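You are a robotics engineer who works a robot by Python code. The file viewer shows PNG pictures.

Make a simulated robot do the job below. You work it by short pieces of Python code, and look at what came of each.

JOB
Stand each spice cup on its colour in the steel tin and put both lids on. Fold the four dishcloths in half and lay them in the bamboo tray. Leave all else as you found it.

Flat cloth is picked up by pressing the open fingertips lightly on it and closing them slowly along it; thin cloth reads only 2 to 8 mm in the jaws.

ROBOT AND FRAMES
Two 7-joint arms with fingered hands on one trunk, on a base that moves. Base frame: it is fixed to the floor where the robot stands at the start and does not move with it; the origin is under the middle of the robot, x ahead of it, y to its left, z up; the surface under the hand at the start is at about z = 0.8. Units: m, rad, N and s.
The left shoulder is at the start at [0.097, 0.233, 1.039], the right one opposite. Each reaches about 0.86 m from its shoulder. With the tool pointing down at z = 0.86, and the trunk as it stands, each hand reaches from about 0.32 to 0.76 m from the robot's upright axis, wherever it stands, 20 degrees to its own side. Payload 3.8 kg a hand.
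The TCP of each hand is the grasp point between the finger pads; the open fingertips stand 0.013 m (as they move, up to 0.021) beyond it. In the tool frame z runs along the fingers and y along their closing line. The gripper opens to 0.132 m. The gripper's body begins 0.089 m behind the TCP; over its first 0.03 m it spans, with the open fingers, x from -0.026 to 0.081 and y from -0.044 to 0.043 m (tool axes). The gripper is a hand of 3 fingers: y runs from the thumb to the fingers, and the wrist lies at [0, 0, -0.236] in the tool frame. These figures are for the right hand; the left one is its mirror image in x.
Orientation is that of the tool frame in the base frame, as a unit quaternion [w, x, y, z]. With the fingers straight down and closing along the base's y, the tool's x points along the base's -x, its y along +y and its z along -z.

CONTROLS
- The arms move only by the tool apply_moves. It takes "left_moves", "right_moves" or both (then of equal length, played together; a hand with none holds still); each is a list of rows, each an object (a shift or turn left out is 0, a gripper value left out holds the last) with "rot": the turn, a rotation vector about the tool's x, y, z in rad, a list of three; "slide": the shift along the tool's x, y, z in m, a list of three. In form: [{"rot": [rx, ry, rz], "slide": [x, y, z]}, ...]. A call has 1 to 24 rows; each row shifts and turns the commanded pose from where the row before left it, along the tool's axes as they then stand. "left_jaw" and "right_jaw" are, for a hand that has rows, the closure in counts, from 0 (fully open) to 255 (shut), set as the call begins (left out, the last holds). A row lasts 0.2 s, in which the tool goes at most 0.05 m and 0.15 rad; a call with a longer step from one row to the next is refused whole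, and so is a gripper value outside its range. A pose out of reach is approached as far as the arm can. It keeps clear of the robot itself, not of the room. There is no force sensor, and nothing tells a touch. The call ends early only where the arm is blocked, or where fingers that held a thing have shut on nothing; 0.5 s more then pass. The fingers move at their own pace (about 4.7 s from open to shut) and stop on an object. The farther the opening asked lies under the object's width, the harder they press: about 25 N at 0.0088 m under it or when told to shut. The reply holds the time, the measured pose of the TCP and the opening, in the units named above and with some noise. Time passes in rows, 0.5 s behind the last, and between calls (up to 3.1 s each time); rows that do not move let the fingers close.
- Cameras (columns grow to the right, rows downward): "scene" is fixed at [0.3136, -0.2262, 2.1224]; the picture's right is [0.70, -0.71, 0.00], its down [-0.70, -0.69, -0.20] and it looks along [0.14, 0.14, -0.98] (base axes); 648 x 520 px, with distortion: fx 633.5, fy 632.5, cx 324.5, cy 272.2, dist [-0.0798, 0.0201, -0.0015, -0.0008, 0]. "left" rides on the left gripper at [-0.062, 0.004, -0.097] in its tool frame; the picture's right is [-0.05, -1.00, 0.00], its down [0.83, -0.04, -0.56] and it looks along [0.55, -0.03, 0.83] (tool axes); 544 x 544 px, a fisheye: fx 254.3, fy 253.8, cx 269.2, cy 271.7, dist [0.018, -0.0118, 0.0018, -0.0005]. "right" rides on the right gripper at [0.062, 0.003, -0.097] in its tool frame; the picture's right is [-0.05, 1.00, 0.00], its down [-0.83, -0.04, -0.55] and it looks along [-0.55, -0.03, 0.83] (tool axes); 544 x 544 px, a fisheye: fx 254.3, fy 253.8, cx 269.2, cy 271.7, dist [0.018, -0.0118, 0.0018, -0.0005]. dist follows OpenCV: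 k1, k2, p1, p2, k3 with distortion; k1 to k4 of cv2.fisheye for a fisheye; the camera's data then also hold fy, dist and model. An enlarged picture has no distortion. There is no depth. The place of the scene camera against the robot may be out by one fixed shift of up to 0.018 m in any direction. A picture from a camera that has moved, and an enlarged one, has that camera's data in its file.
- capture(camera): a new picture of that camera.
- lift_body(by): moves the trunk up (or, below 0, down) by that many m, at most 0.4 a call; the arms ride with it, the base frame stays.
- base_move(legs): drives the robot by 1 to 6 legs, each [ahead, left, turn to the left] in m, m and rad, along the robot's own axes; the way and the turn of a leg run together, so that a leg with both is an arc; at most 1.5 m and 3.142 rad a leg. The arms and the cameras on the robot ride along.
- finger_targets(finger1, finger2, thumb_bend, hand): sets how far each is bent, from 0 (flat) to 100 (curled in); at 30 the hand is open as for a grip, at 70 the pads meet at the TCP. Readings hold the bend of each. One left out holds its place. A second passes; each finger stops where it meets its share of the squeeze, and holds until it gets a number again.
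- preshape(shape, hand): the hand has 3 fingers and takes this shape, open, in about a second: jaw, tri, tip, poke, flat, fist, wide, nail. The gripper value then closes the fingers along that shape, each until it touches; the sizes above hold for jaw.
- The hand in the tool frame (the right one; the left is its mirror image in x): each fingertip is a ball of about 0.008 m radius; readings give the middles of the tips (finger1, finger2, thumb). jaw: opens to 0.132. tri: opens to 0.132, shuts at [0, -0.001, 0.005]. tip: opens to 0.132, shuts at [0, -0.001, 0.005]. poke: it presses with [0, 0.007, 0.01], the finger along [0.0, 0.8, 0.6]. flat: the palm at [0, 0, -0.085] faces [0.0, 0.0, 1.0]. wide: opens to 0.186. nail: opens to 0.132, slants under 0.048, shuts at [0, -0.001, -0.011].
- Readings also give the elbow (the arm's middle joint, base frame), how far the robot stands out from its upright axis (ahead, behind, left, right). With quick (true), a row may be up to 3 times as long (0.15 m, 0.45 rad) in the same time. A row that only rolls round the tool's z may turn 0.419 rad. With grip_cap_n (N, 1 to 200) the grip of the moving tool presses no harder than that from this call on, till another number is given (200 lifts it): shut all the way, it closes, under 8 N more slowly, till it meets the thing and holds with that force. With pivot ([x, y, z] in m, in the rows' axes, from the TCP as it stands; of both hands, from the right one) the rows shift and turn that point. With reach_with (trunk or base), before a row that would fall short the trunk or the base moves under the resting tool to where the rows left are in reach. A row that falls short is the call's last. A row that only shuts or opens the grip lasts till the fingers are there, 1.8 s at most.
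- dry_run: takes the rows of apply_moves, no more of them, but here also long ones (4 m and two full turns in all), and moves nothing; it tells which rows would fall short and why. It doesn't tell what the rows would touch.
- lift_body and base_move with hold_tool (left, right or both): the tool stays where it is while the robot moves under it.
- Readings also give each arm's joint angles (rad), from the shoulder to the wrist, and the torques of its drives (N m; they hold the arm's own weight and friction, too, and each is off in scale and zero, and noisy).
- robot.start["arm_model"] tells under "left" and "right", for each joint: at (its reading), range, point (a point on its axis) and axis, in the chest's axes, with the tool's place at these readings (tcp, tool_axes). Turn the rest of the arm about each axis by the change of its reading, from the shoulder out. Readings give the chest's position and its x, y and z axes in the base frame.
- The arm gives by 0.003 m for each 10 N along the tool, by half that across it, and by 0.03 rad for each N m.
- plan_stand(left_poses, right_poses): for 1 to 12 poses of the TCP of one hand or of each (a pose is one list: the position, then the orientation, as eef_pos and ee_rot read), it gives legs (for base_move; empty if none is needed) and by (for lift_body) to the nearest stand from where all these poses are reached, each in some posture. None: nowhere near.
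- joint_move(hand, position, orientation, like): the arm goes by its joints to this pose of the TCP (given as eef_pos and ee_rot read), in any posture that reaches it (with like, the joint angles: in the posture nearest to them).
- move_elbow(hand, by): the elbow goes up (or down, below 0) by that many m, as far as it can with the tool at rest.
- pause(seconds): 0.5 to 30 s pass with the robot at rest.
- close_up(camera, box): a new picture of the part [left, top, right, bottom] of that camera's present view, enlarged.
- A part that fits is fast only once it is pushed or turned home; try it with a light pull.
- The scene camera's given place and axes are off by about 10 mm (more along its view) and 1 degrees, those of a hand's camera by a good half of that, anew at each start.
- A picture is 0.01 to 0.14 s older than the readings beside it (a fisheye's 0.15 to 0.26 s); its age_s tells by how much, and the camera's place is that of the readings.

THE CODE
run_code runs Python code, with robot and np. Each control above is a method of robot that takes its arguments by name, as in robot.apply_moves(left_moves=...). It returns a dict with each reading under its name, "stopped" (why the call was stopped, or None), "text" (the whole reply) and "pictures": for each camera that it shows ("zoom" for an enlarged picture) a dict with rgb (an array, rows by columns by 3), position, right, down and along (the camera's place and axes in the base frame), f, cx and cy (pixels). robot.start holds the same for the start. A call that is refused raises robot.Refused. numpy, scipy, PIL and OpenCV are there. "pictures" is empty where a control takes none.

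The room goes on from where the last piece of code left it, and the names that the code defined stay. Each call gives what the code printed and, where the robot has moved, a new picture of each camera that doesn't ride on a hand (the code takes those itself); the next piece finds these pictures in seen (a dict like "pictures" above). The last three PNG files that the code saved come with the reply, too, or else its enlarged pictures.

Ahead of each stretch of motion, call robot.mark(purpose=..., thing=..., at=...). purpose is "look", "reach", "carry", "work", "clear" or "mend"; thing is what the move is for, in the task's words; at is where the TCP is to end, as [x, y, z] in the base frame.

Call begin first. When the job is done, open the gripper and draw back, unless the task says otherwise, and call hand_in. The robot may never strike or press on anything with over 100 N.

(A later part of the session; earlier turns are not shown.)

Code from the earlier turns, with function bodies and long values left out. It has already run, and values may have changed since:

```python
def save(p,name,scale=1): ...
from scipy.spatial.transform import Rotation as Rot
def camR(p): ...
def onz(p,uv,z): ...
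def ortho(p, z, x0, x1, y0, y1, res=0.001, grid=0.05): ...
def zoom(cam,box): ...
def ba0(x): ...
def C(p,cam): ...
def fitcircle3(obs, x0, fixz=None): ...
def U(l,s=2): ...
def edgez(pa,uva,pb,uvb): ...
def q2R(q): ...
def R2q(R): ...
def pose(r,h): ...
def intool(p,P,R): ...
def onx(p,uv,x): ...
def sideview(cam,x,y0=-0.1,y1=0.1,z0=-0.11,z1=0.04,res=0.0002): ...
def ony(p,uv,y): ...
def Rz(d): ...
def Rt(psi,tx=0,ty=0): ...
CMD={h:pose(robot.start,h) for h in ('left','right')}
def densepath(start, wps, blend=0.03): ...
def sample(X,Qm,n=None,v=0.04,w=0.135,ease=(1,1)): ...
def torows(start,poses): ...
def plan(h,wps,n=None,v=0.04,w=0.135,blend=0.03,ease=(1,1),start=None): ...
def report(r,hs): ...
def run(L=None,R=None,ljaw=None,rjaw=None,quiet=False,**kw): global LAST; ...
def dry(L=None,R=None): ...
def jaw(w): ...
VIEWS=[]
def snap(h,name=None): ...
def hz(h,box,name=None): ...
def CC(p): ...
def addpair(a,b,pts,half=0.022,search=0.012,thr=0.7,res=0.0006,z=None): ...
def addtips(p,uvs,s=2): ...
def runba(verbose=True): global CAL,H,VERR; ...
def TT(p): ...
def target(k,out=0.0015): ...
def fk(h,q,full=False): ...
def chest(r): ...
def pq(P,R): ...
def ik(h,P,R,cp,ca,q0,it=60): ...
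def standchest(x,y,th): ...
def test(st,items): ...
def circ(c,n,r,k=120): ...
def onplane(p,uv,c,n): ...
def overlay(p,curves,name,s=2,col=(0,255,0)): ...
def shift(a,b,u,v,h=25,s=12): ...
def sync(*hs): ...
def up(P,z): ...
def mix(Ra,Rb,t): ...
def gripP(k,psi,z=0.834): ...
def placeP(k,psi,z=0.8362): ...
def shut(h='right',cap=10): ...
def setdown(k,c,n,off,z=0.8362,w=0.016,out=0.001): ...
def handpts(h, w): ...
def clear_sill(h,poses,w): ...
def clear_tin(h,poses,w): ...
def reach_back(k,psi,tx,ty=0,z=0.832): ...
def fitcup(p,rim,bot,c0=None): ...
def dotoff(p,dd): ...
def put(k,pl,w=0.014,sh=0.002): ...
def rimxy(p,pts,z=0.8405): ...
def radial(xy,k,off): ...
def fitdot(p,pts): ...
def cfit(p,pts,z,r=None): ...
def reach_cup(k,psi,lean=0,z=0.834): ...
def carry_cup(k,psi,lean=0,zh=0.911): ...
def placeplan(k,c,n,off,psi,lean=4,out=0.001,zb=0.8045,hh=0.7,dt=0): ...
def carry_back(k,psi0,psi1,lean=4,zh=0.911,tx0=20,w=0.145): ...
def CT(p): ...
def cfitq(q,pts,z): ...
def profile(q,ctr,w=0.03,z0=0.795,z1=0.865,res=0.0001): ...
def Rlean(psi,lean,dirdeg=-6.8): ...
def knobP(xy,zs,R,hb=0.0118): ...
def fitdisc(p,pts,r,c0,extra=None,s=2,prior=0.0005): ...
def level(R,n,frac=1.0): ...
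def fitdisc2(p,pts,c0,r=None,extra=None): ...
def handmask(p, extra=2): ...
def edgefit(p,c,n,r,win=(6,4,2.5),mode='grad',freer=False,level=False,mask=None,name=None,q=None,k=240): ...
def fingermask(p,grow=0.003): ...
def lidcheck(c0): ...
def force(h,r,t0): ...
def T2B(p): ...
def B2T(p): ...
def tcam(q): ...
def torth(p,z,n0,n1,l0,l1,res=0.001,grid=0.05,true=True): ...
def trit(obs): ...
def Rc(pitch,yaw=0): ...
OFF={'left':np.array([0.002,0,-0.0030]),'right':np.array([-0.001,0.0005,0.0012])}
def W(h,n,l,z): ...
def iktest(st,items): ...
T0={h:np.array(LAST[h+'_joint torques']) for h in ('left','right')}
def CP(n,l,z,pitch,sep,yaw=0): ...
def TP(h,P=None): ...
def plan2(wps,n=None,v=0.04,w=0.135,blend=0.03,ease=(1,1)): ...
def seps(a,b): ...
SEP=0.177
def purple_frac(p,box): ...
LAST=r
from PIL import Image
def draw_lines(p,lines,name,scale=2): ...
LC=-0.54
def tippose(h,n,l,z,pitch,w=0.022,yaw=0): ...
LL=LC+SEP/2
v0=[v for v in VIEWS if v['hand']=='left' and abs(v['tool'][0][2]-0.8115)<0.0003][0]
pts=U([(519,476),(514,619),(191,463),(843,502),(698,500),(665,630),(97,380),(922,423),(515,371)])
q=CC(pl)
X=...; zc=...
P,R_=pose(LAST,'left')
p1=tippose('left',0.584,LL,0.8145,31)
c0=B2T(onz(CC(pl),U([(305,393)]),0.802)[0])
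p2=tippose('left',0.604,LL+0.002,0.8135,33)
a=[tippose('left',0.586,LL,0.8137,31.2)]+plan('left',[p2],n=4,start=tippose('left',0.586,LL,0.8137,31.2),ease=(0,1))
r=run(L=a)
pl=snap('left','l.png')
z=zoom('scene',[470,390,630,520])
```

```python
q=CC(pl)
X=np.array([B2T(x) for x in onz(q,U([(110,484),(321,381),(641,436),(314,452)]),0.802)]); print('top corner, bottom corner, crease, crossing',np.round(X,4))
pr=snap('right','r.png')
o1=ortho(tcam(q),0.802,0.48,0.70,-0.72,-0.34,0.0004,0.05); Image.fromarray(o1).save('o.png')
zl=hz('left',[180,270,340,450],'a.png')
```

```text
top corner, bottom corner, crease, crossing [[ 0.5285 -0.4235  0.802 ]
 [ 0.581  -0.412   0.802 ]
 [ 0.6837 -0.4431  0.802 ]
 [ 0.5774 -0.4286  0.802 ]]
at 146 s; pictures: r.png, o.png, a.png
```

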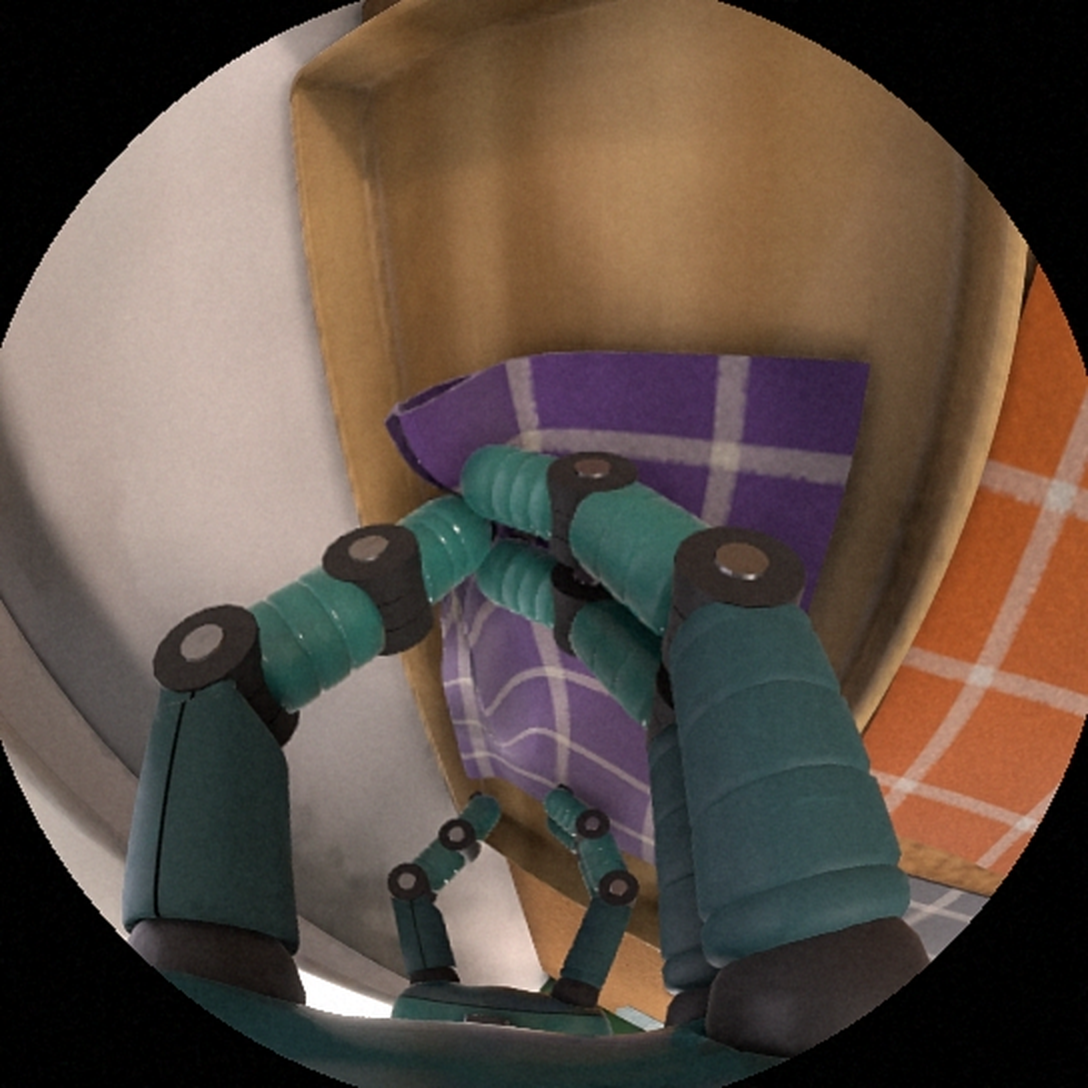

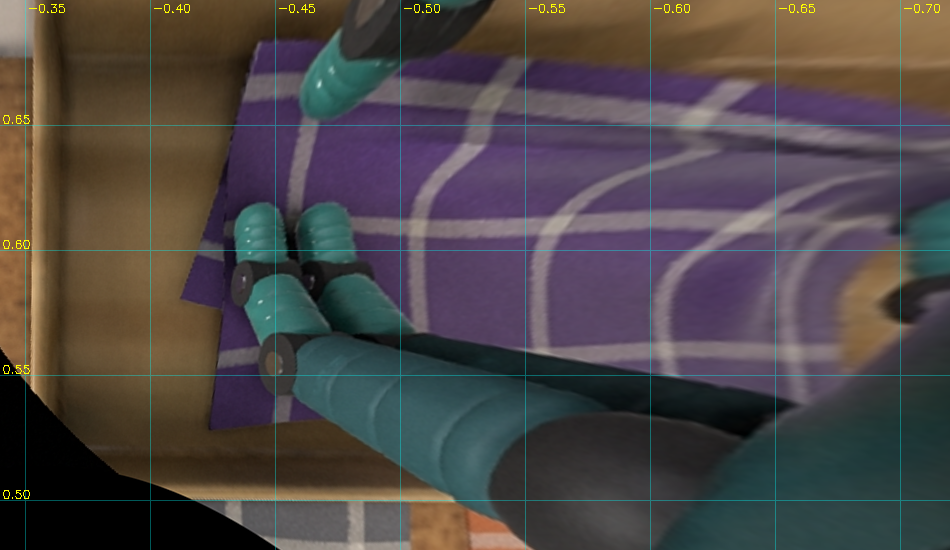

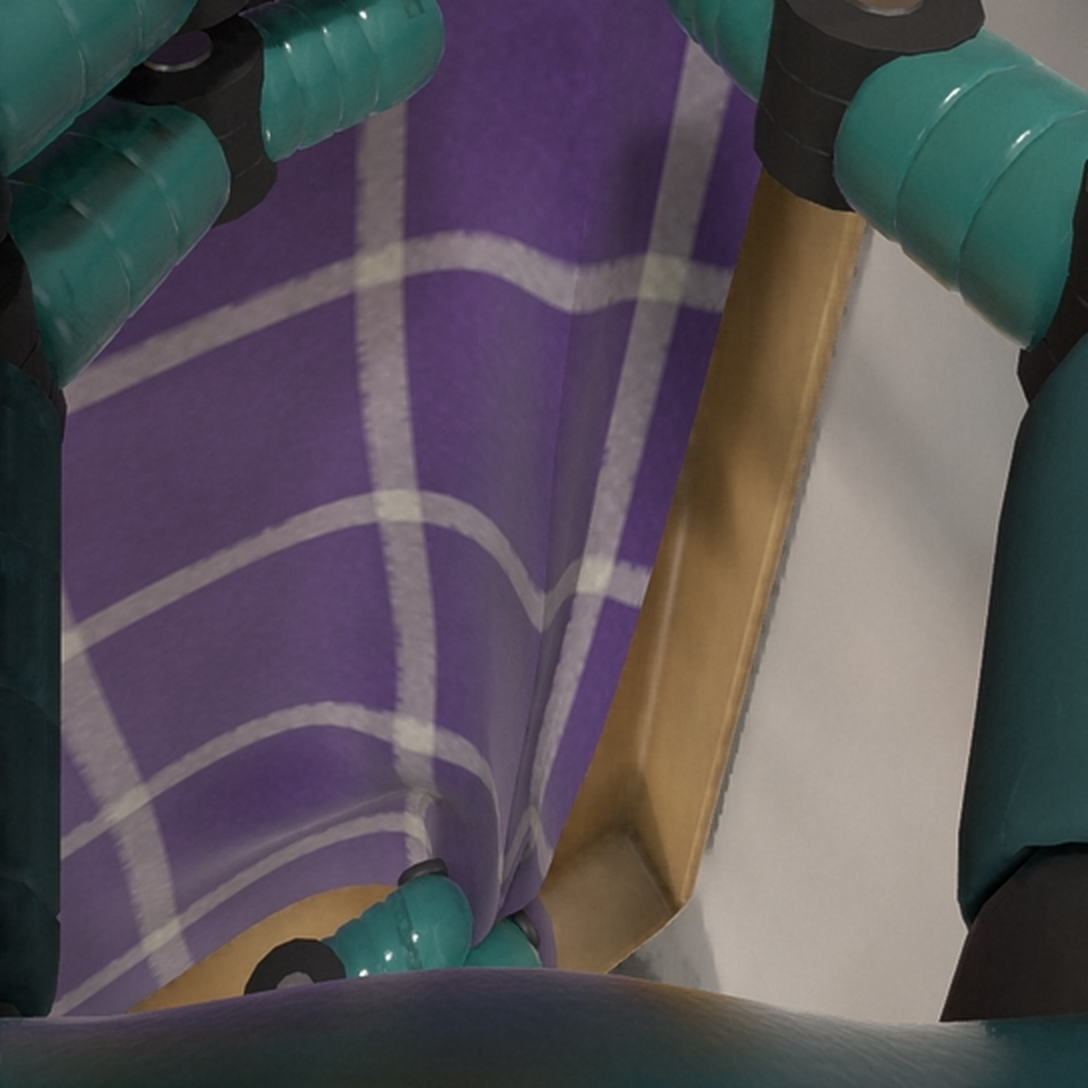

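```python
def thumbpose(h,n,l,z,pitch,w,yaw=0):
    R_=Rc(pitch,yaw); return (W(h,n,l,z)-R_@np.array([0,-0.008-w/2,0.0045]),R_)
wT=0.068
p_up=tippose('left',0.597,LL+0.002,0.845,30)
p_ov=thumbpose('left',0.541,-0.446,0.853,-6,wT)
p_dn=thumbpose('left',0.539,-0.446,0.8125,-8,wT)
a=plan('left',[p_up,p_ov,p_dn],v=0.024,w=0.12,blend=0.02)
print(len(a),np.round([TP('left',p[0]) for p in a],3),clear_sill('left',a,0.05))
def clear_tray(h,poses,ws):
    out=[]
    for (P,R_),w in zip(poses,ws):
        S=handpts(h,w); X=np.array([B2T(x) for x in (P-OFF[h])+S[:,:3]@R_.T])
        dn=np.maximum(np.maximum(0.506-X[:,0],X[:,0]-0.517),0); dz=np.maximum(X[:,2]-0.830,0)
        out.append((np.hypot(dn,dz)-S[:,3]).min())
    return np.round(np.array(out)*1000).astype(int)
ws=[min(wT,0.022+0.0056*(i+1)) for i in range(len(a))]
print(clear_tray('left',a,ws),clear_tray('left',[thumbpose('left',0.572,-0.436,0.8125,-8,wT)],[wT]))
print('wall',[np.round(0.676-(np.array([B2T(x) for x in (P-OFF['left'])+handpts('left',w)[:,:3]@R_.T])[:,0]+handpts('left',w)[:,3]).max(),3) for (P,R_),w in zip(a,ws)])
r=dry(L=a)
```

```text
10 [[ 0.615 -0.45   0.837]
 [ 0.61  -0.449  0.855]
 [ 0.59  -0.449  0.859]
 [ 0.571 -0.448  0.86 ]
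 [ 0.551 -0.448  0.86 ]
 [ 0.531 -0.447  0.861]
 [ 0.512 -0.446  0.861]
 [ 0.499 -0.446  0.847]
 [ 0.498 -0.446  0.831]
 [ 0.498 -0.446  0.823]] [26 14 18 28 40 53 66 69 67 67]
[26 36 33 22 12 18 34 16 14 14] [9]
wall [np.float64(0.03), np.float64(0.033), np.float64(0.045), np.float64(0.058), np.float64(0.071), np.float64(0.084), np.float64(0.098), np.float64(0.107), np.float64(0.107), np.float64(0.107)]
every row is in reach
left fingertips at the last pose, as now bent (base frame): [[0.426, -0.488, 0.818], [0.423, -0.512, 0.818], [0.463, -0.504, 0.813]]
at 146 s; pictures: scene
```

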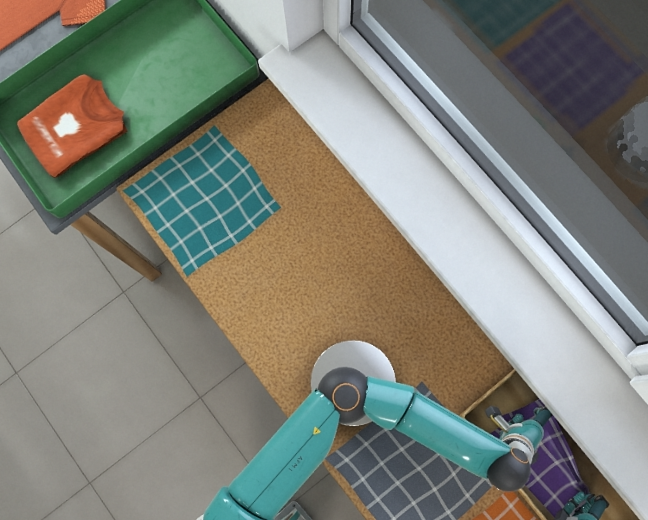

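```python
robot.mark(purpose='mend',thing='purple dishcloth',at=list(map(float,p_dn[0])))
r=run(L=a,ljaw=jaw(wT))
print(r['left_fingertips'],r['left_joint torques'])
P,R_=pose(LAST,'left'); print('tips',[np.round(B2T(P+R_@np.array(t)),4) for t in LAST['left_fingertips']])
pl=snap('left','l.png'); pr=snap('right','r.png')
```

```text
10 rows
left pos [ 0.4437 -0.5021  0.8214] err [-0.     -0.0003  0.0016] rerr [-0.001 -0.002 -0.002] w 0.0673 q [2.053, 0.679, -1.279, 1.299, -1.428, 1.669, 1.07]
t 148.1 stopped None chest [-0.0606, -0.4769, 1.0294]
[[-0.0122, 0.0424, 0.0049], [0.0121, 0.0419, 0.0055], [0.0003, -0.0429, 0.0038]] [16.86, 3.38, 5.15, 0.93, 0.34, -0.15, 0.0]
tips [array([ 0.4574, -0.4338,  0.8223]), array([ 0.4577, -0.4581,  0.8217]), array([ 0.542 , -0.4464,  0.8118])]
at 148 s; pictures: scene, l.png, r.png
```

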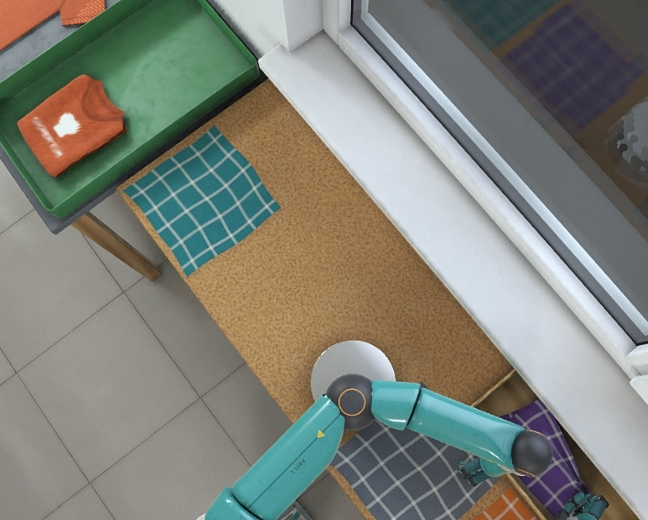

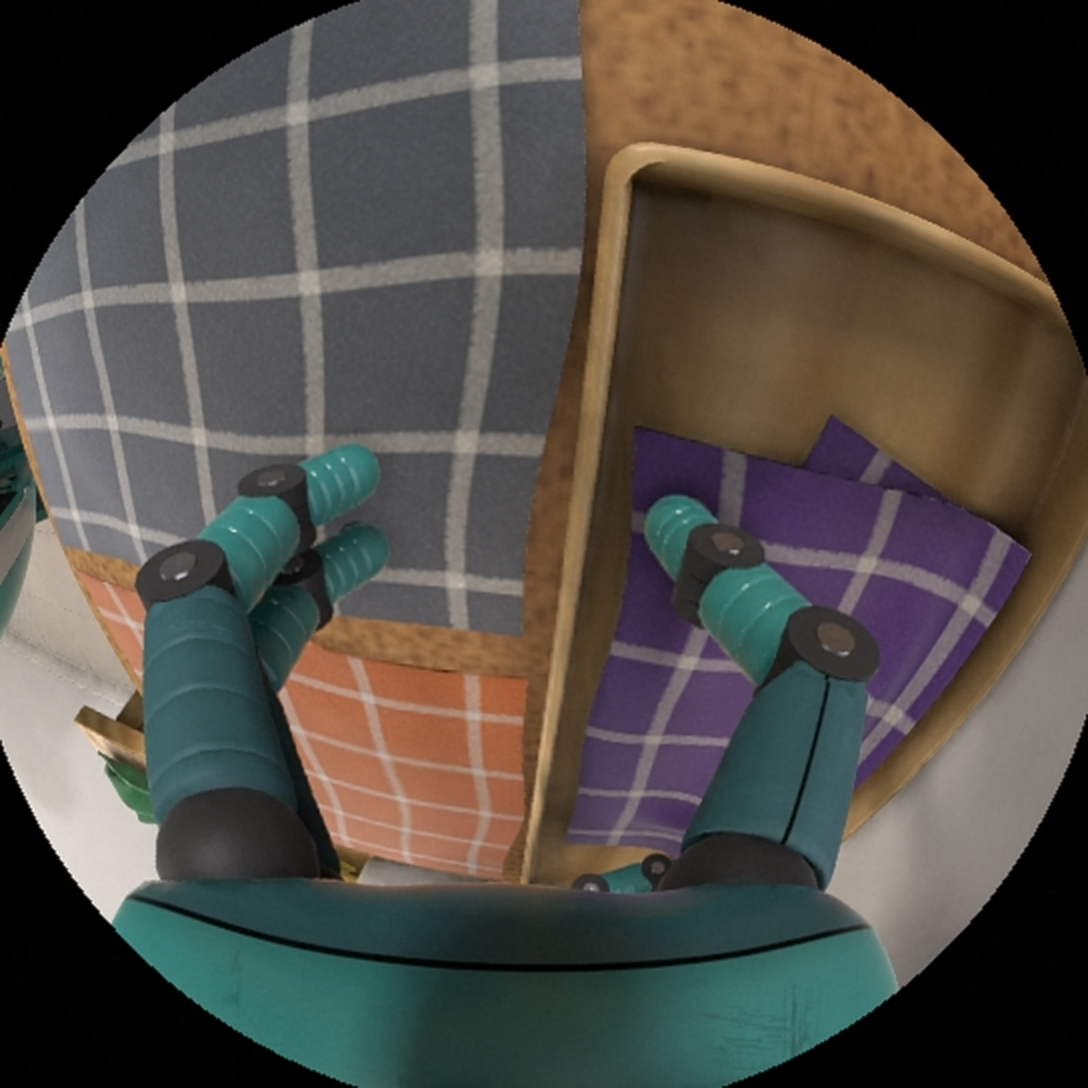

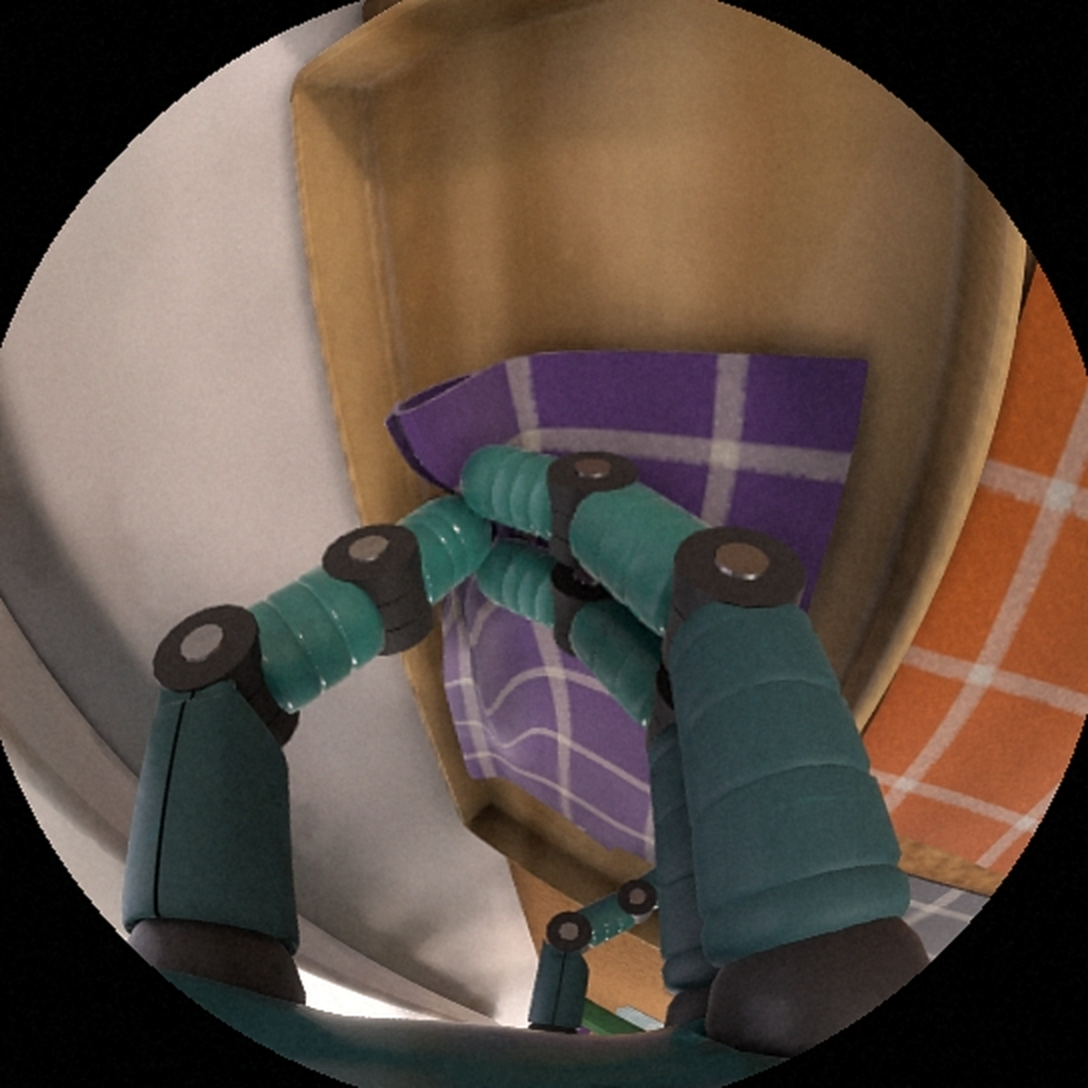

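```python
print('before',np.round([B2T(x) for x in onz(CC(pl),U([(636,427),(833,416),(1030,553)]),0.803)],4))
p2=thumbpose('left',0.556,-0.442,0.8128,-8,wT)
a=plan('left',[p2],n=4)
r=run(L=a)
pl=snap('left','l.png'); zr2=hz('right',[200,330,340,470],'c.png'); z=zoom('scene',[470,390,630,520]); z['hand']='scene'; save(z,'z.png',1.5)
```

```text
before [[ 0.5273 -0.4223  0.803 ]
 [ 0.5795 -0.4102  0.803 ]
 [ 0.6837 -0.4396  0.803 ]]
4 rows
left pos [ 0.4601 -0.4998  0.8212] err [-0.001   0.0001  0.0011] rerr [-0.001  0.001 -0.003] w 0.0673 q [2.059, 0.658, -1.283, 1.213, -1.433, 1.677, 1.005]
t 149.3 stopped None chest [-0.0606, -0.477, 1.0293]
at 149 s; pictures: scene, l.png, c.png, z.png
```

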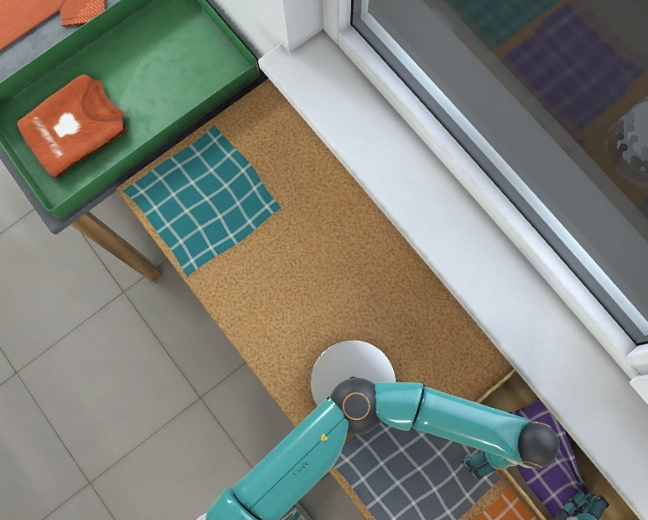

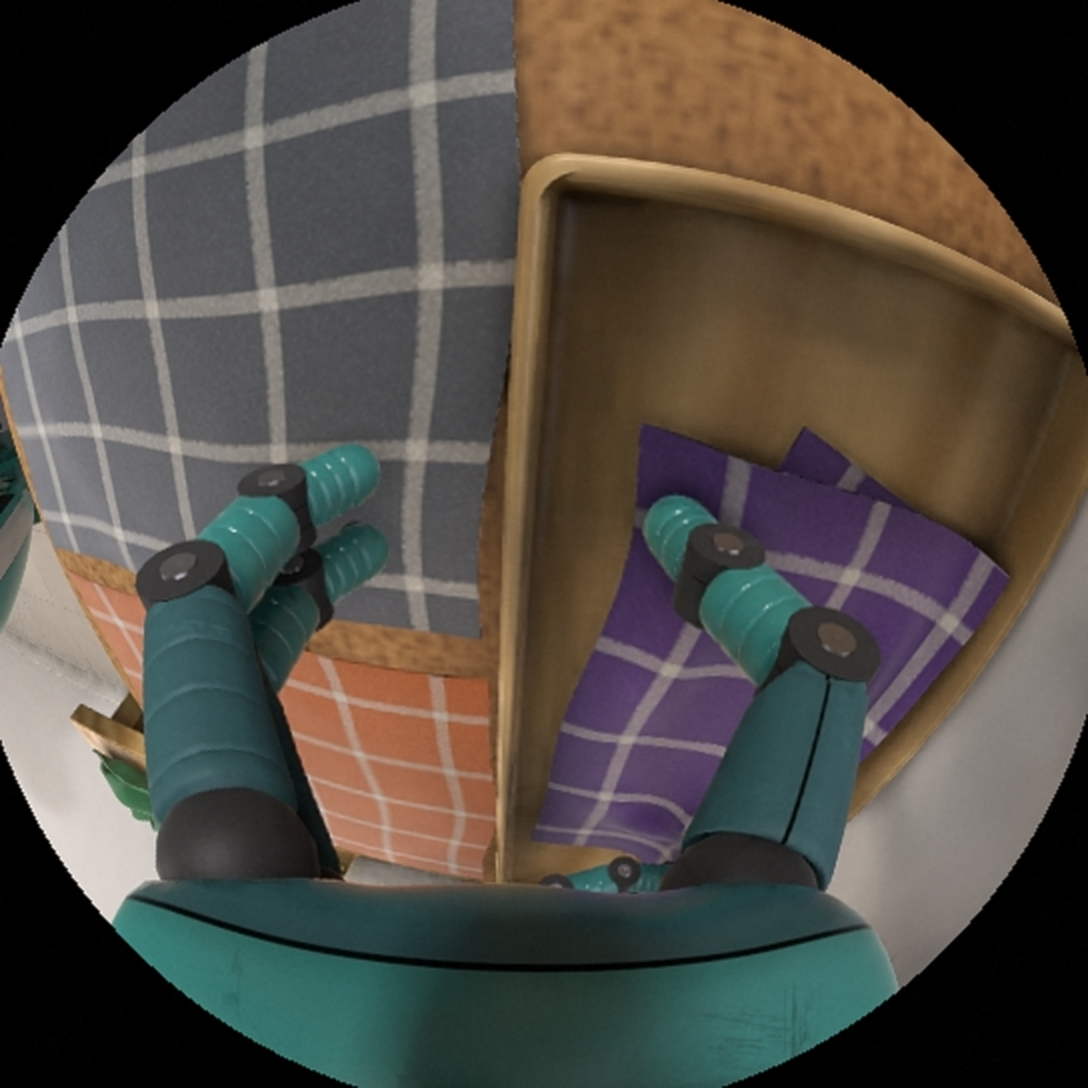

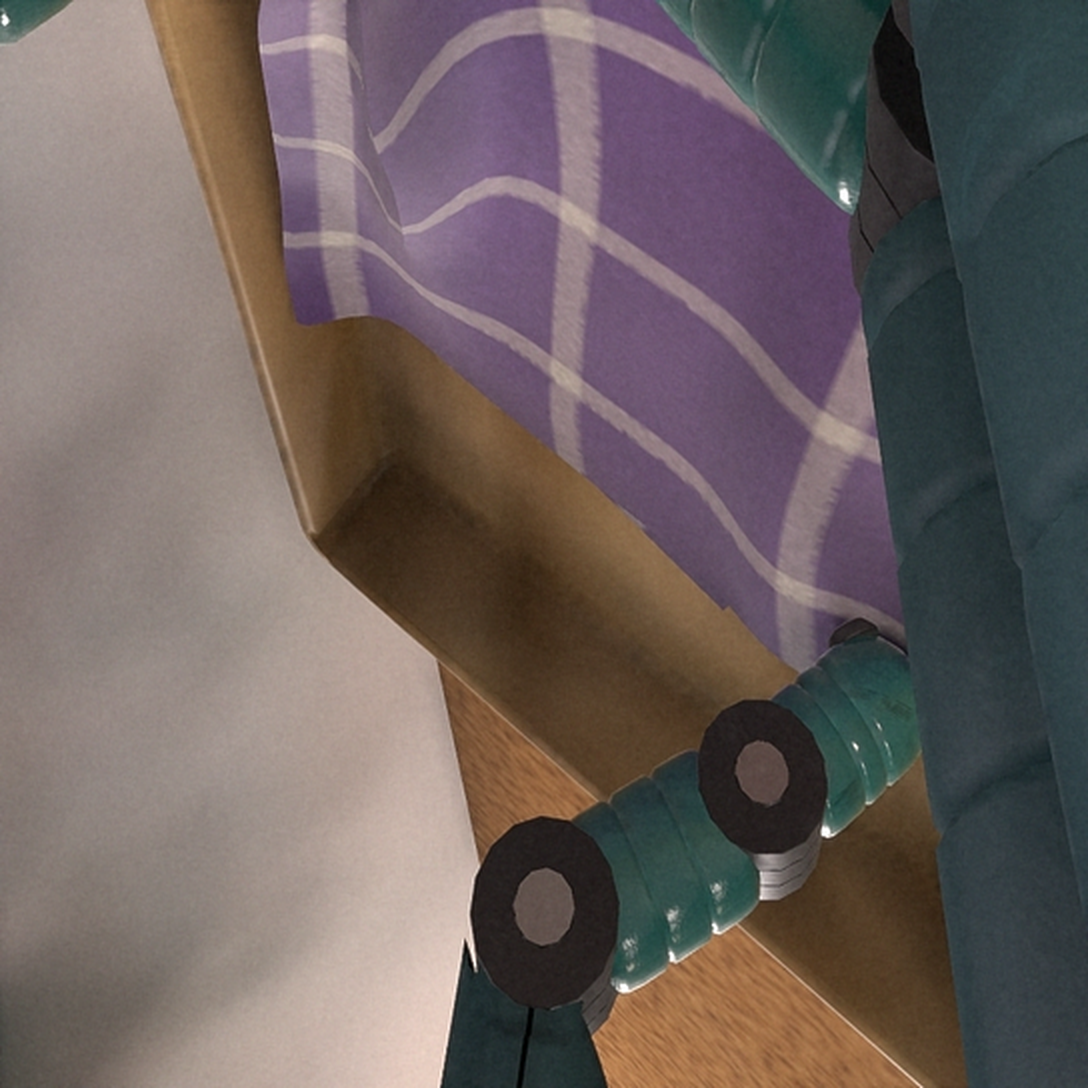

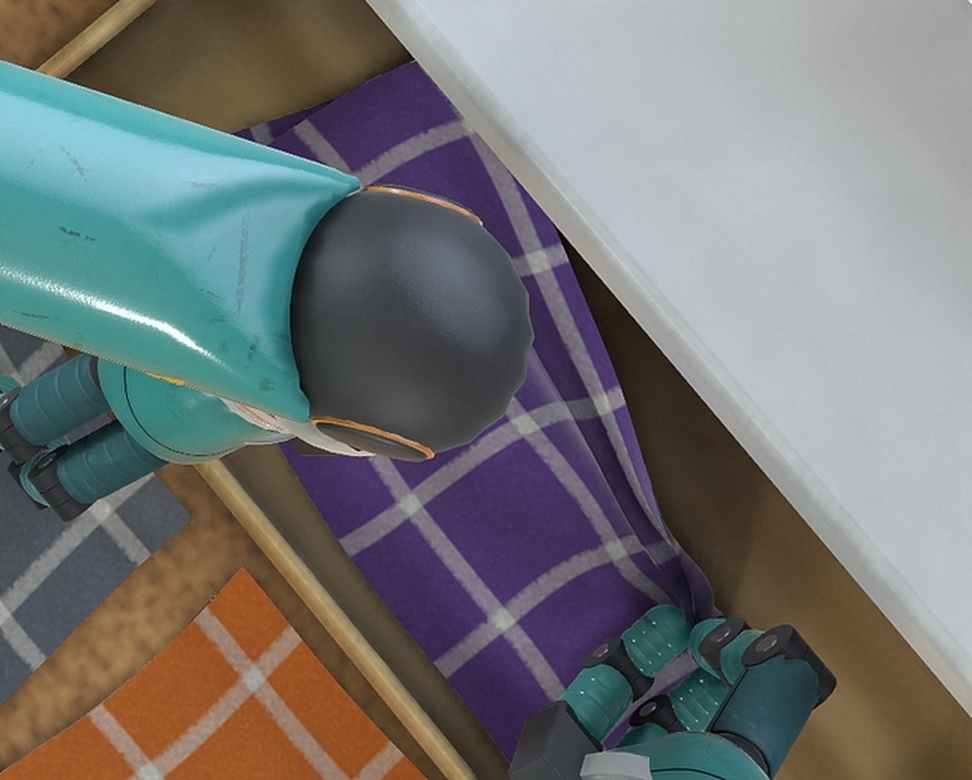

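```python
def Rcr(pitch,roll=0,yaw=0):
    # roll>0: the hand's top leans to the left (+l)
    ax=np.array([*T2B([1,0,0])[:2],0])-np.array([*T2B([0,0,0])[:2],0]); ax/=np.linalg.norm(ax)
    return Rot.from_rotvec(-np.radians(roll)*ax).as_matrix()@Rc(pitch,yaw)
print(np.round(B2T(-Rcr(0,15)[:,2])-B2T([0,0,0]),3))
pR=(W('right',0.590,LC-SEP/2,0.888),Rcr(33,-5))
l_up=thumbpose('left',0.552,-0.444,0.860,-4,wT)
l_ov=(W('left',0.575,-0.488,0.890),Rcr(28,12))
a=plan('left',[l_up,l_ov],v=0.024,w=0.12,blend=0.025)
b=[CMD['right']]*2+plan('right',[pR],n=len(a)-2)
print(len(a),np.round([TP('left',p[0]) for p in a],3),clear_sill('left',a,0.06),clear_sill('right',b,0.0),clear_tray('left',a,[0.06]*len(a)))
r=dry(L=a,R=b)
```

```text
[0.    0.259 0.966]
9 [[ 0.514 -0.442  0.833]
 [ 0.512 -0.443  0.851]
 [ 0.516 -0.448  0.869]
 [ 0.528 -0.456  0.873]
 [ 0.539 -0.464  0.877]
 [ 0.551 -0.471  0.882]
 [ 0.562 -0.479  0.886]
 [ 0.571 -0.485  0.889]
 [ 0.575 -0.488  0.89 ]] [53 59 59 49 40 32 25 20 18] [40 40 36 31 25 20 17 16 15] [22 27 37 31 27 27 29 34 37]
every row is in reach
left fingertips at the last pose, as now bent (base frame): [[0.481, -0.542, 0.861], [0.478, -0.565, 0.866], [0.555, -0.554, 0.904]]
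right fingertips at the last pose, as now bent (base frame): [[0.512, -0.705, 0.886], [0.515, -0.681, 0.887], [0.521, -0.695, 0.895]]
at 149 s; pictures: scene
```

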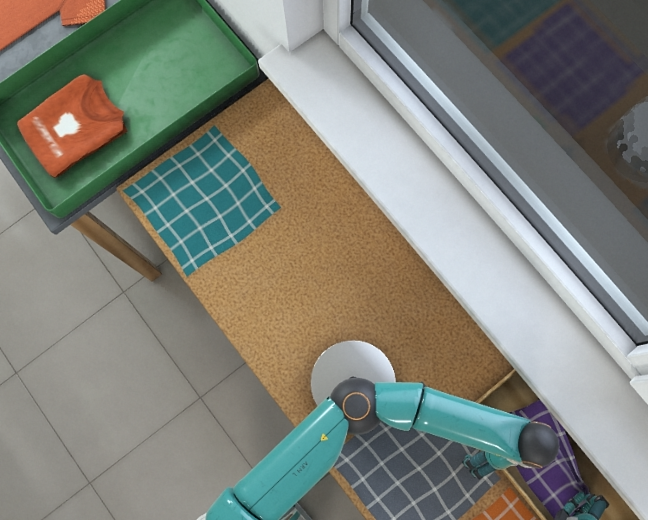

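```python
pR=(W('right',0.570,LC-SEP/2-0.004,0.888),Rcr(30,-5))
p_b=thumbpose('left',0.532,-0.446,0.8128,-8,wT)
a1=plan('left',[p_b],n=4)
l_up=thumbpose('left',0.536,-0.446,0.858,-5,wT)
l_ov=(W('left',0.572,-0.485,0.890),Rcr(28,12))
a2=plan('left',[l_up,l_ov],v=0.024,w=0.12,blend=0.025,start=p_b)
b2=[CMD['right']]*1+plan('right',[pR],n=len(a2)-1)
robot.mark(purpose='mend',thing='purple dishcloth',at=list(map(float,l_ov[0])))
print(clear_sill('left',a2,0.06),clear_sill('right',b2,0.0),clear_tray('left',a1+a2,[0.068]*len(a1+a2)))
r=run(L=a1+a2[:2],R=[CMD['right']]*4+b2[:2],quiet=True)
r=run(L=a2[2:],R=b2[2:],ljaw=jaw(0.048))
pl=snap('left','l.png'); zr2=hz('right',[170,270,370,470],'c.png'); z=zoom('scene',[470,390,630,520]); z['hand']='scene'; save(z,'z.png',1.5)
```

```text
[75 76 72 60 49 39 30 24 21] [40 38 34 32 30 29 30 31 32] [26 18 10  7  8 14 34 39 30 26 26 29 32]
7 rows
left pos [ 0.5122 -0.549   0.8876] err [-0.0004  0.0003  0.0006] rerr [-0.007  0.002  0.003] w 0.049 q [2.091, 0.812, -1.255, 1.641, -1.895, 1.318, 1.391]
right pos [ 0.4904 -0.6949  0.8894] err [0.0003 0.0001 0.0002] rerr [ 0.001 -0.001  0.003] w 0.0041 q [2.15, 1.229, -1.435, 1.878, 1.319, -1.218, -1.899]
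t 152.9 stopped None chest [-0.0604, -0.477, 1.0298]
at 153 s; pictures: scene, l.png, c.png, z.png
```

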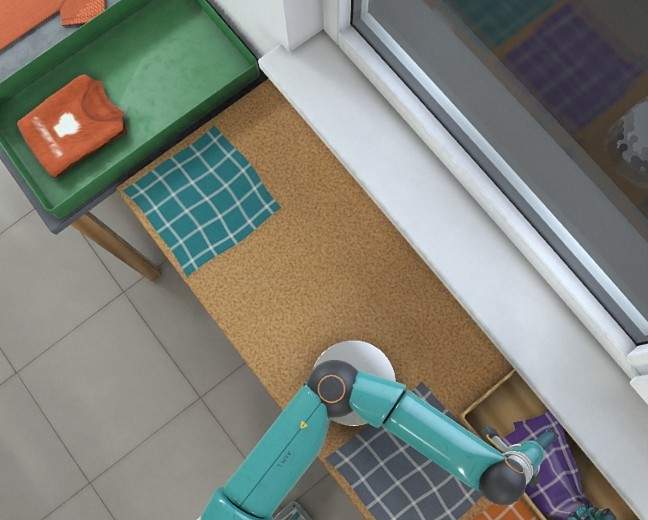

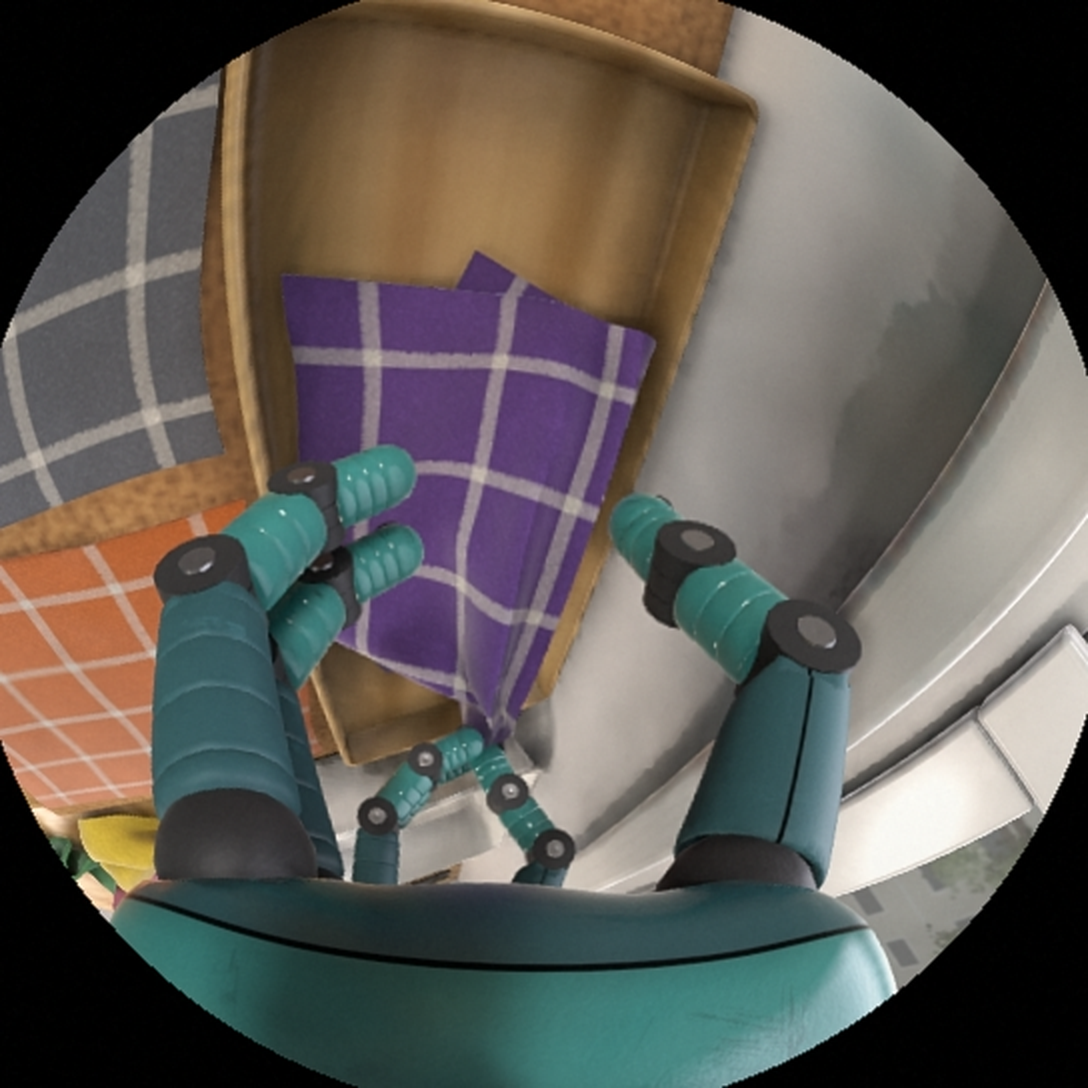

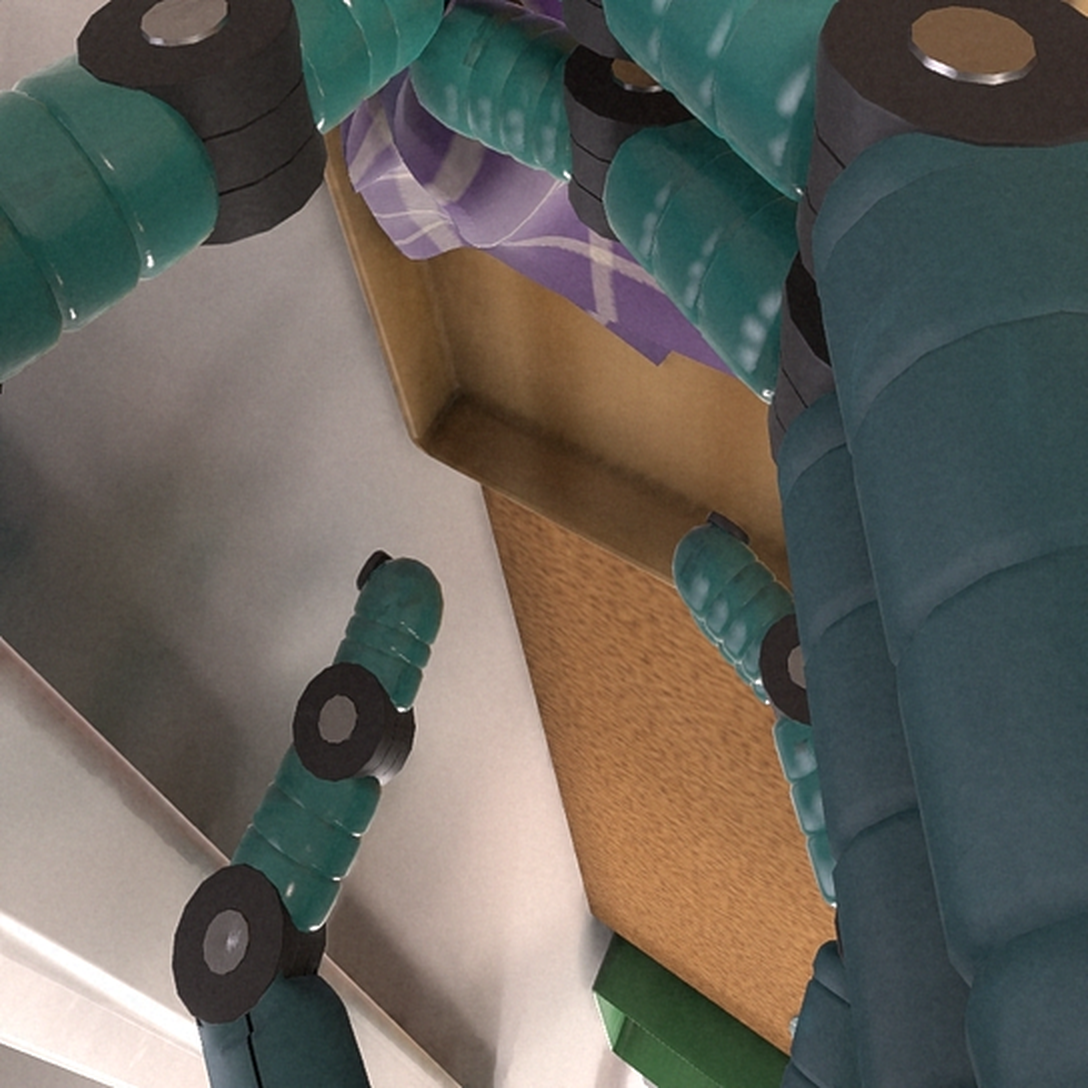

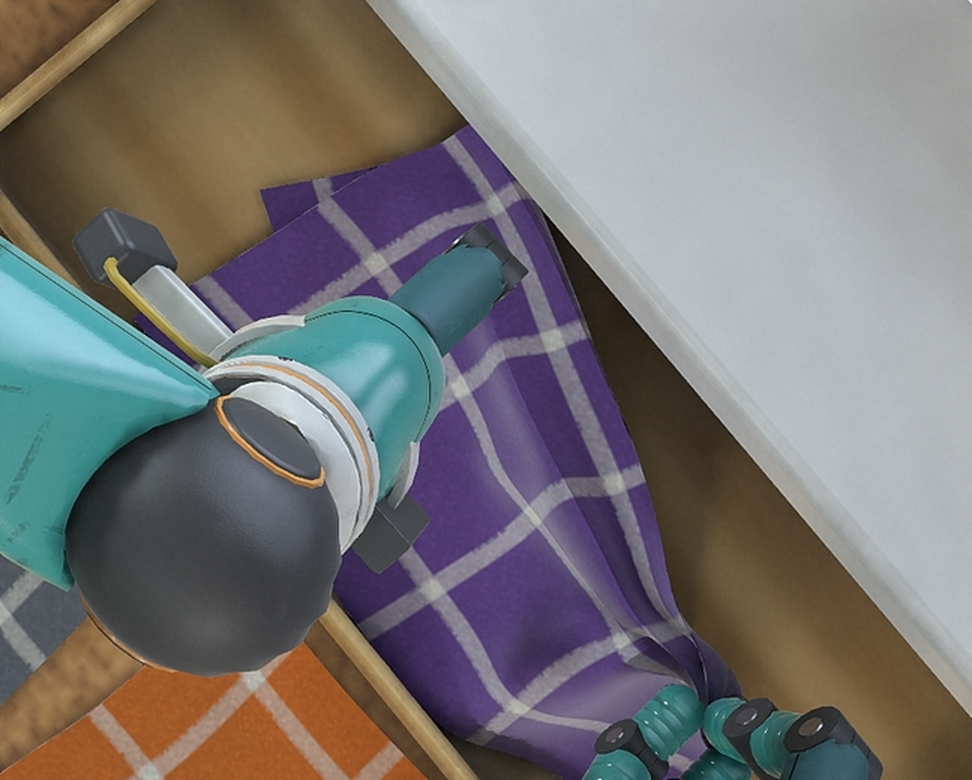

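```python
q=CC(pl)
print('top corner, bottom corner, crease',np.round([B2T(x) for x in onz(q,U([(283,275),(477,251),(656,343)]),0.803)],4))
print('scene bottom',np.round(B2T(onz(CT(z),U([(260,189)],1.5),0.808)[0]),4))
o1=ortho(tcam(q),0.803,0.48,0.70,-0.72,-0.34,0.0004,0.05); Image.fromarray(o1).save('o.png')
pr=snap('right','r.png'); print(LAST['time'])
```

```text
top corner, bottom corner, crease [[ 0.5284 -0.4421  0.803 ]
 [ 0.592  -0.4376  0.803 ]
 [ 0.6838 -0.4747  0.803 ]]
scene bottom [ 0.5931 -0.4312  0.808 ]
152.9
at 153 s; pictures: o.png, r.png
```

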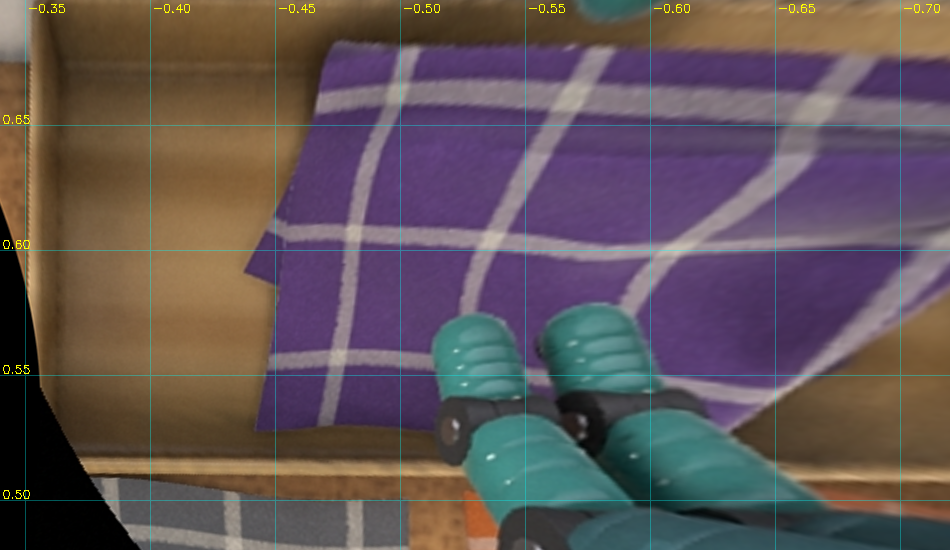

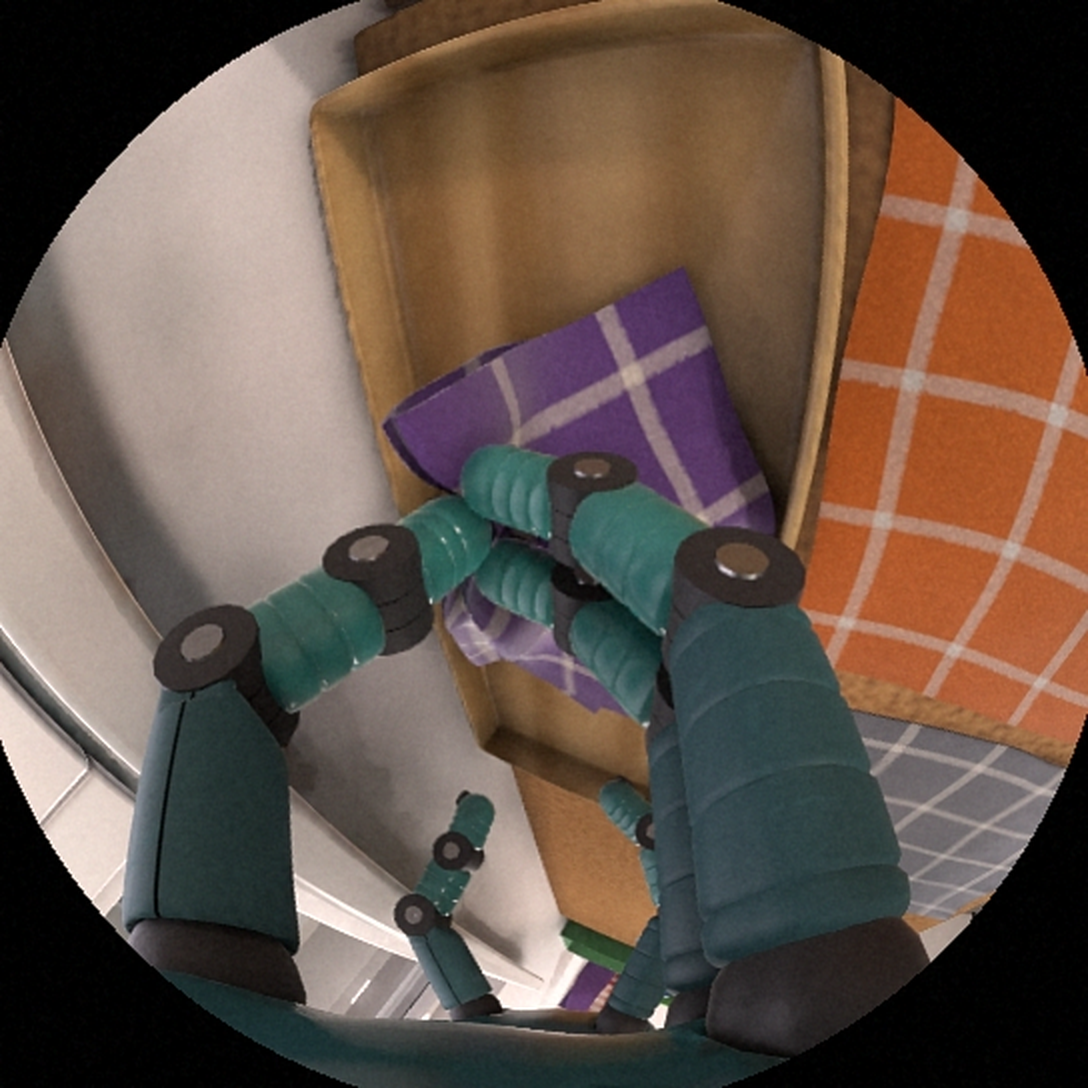

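```python
w0=0.014
p_a=tippose('left',0.612,-0.486,0.838,36,w0)
p_b=tippose('left',0.630,-0.486,0.8145,37,w0)
p_c=tippose('left',0.600,-0.486,0.8135,26,w0)
p_d=tippose('left',0.568,-0.486,0.8135,14,w0)
a1=plan('left',[p_a,p_b],v=0.016,w=0.1,blend=0.015)
a2=plan('left',[p_c,p_d],v=0.012,w=0.1,blend=0.015,start=p_b)
ws=[max(w0,0.049-0.0056*i) for i in range(len(a1))]
print(len(a1),len(a2),[clear_sill('left',[p],w)[0] for p,w in zip(a1,ws)],clear_sill('left',a2,w0),clear_tray('left',a1,ws),clear_tray('left',a2,[w0]*len(a2)))
print(np.round([TP('left',p[0]) for p in a1+a2],3))
r=dry(L=a1+a2)
```

```text
8 7 [np.int64(18), np.int64(13), np.int64(11), np.int64(13), np.int64(17), np.int64(22), np.int64(21), np.int64(19)] [22 25 27 29 31 32 33] [39 39 38 35 34 37 42 43] [40 33 24 18 13 11 10]
[[ 0.577 -0.485  0.886]
 [ 0.587 -0.485  0.878]
 [ 0.598 -0.486  0.869]
 [ 0.609 -0.486  0.86 ]
 [ 0.62  -0.486  0.851]
 [ 0.63  -0.486  0.84 ]
 [ 0.636 -0.486  0.831]
 [ 0.639 -0.486  0.827]
 [ 0.634 -0.486  0.827]
 [ 0.625 -0.486  0.826]
 [ 0.615 -0.486  0.824]
 [ 0.604 -0.486  0.823]
 [ 0.593 -0.486  0.823]
 [ 0.585 -0.486  0.822]
 [ 0.581 -0.486  0.821]]
every row is in reach
left fingertips at the last pose, as now bent (base frame): [[0.493, -0.536, 0.806], [0.49, -0.56, 0.806], [0.554, -0.556, 0.823]]
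at 153 s; pictures: scene
```

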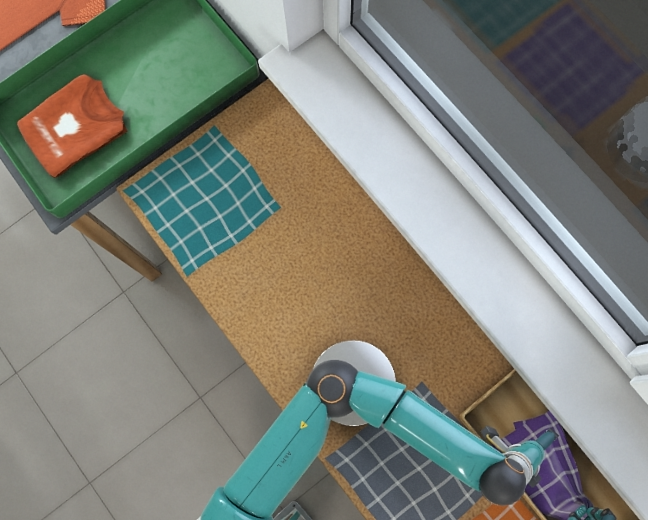

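```python
p_v=(W('left',0.590,-0.486,0.860),Rcr(34,4))
p_a=tippose('left',0.626,-0.486,0.830,37,w0)
a1=plan('left',[p_v,p_a,p_b],v=0.017,w=0.1,blend=0.015)
ws=[max(w0,0.049-0.0056*i) for i in range(len(a1))]
cs=[int(clear_sill('left',[p],w)[0]) for p,w in zip(a1,ws)]; print(cs,clear_tray('left',a1,ws))
robot.mark(purpose='mend',thing='purple dishcloth',at=list(map(float,p_d[0])))
if min(cs)>=14:
    r=run(L=a1+[p_b]+a2,ljaw=jaw(w0))
    pl=snap('left','l.png'); zr2=hz('right',[170,270,370,470],'c.png'); z=zoom('scene',[470,390,630,520]); z['hand']='scene'; save(z,'z.png',1.5)
```

```text
[20, 20, 22, 21, 19, 18, 20, 19] [37 32 27 26 32 41 44 43]
16 rows
left pos [ 0.521  -0.5514  0.8197] err [-0.0008  0.      0.0012] rerr [-0.007  0.002 -0.001] w 0.0134 q [2.087, 0.586, -1.328, 1.243, -1.747, 1.456, 1.119]
t 156.6 stopped None chest [-0.0607, -0.4773, 1.0304]
at 157 s; pictures: scene, l.png, c.png, z.png
```

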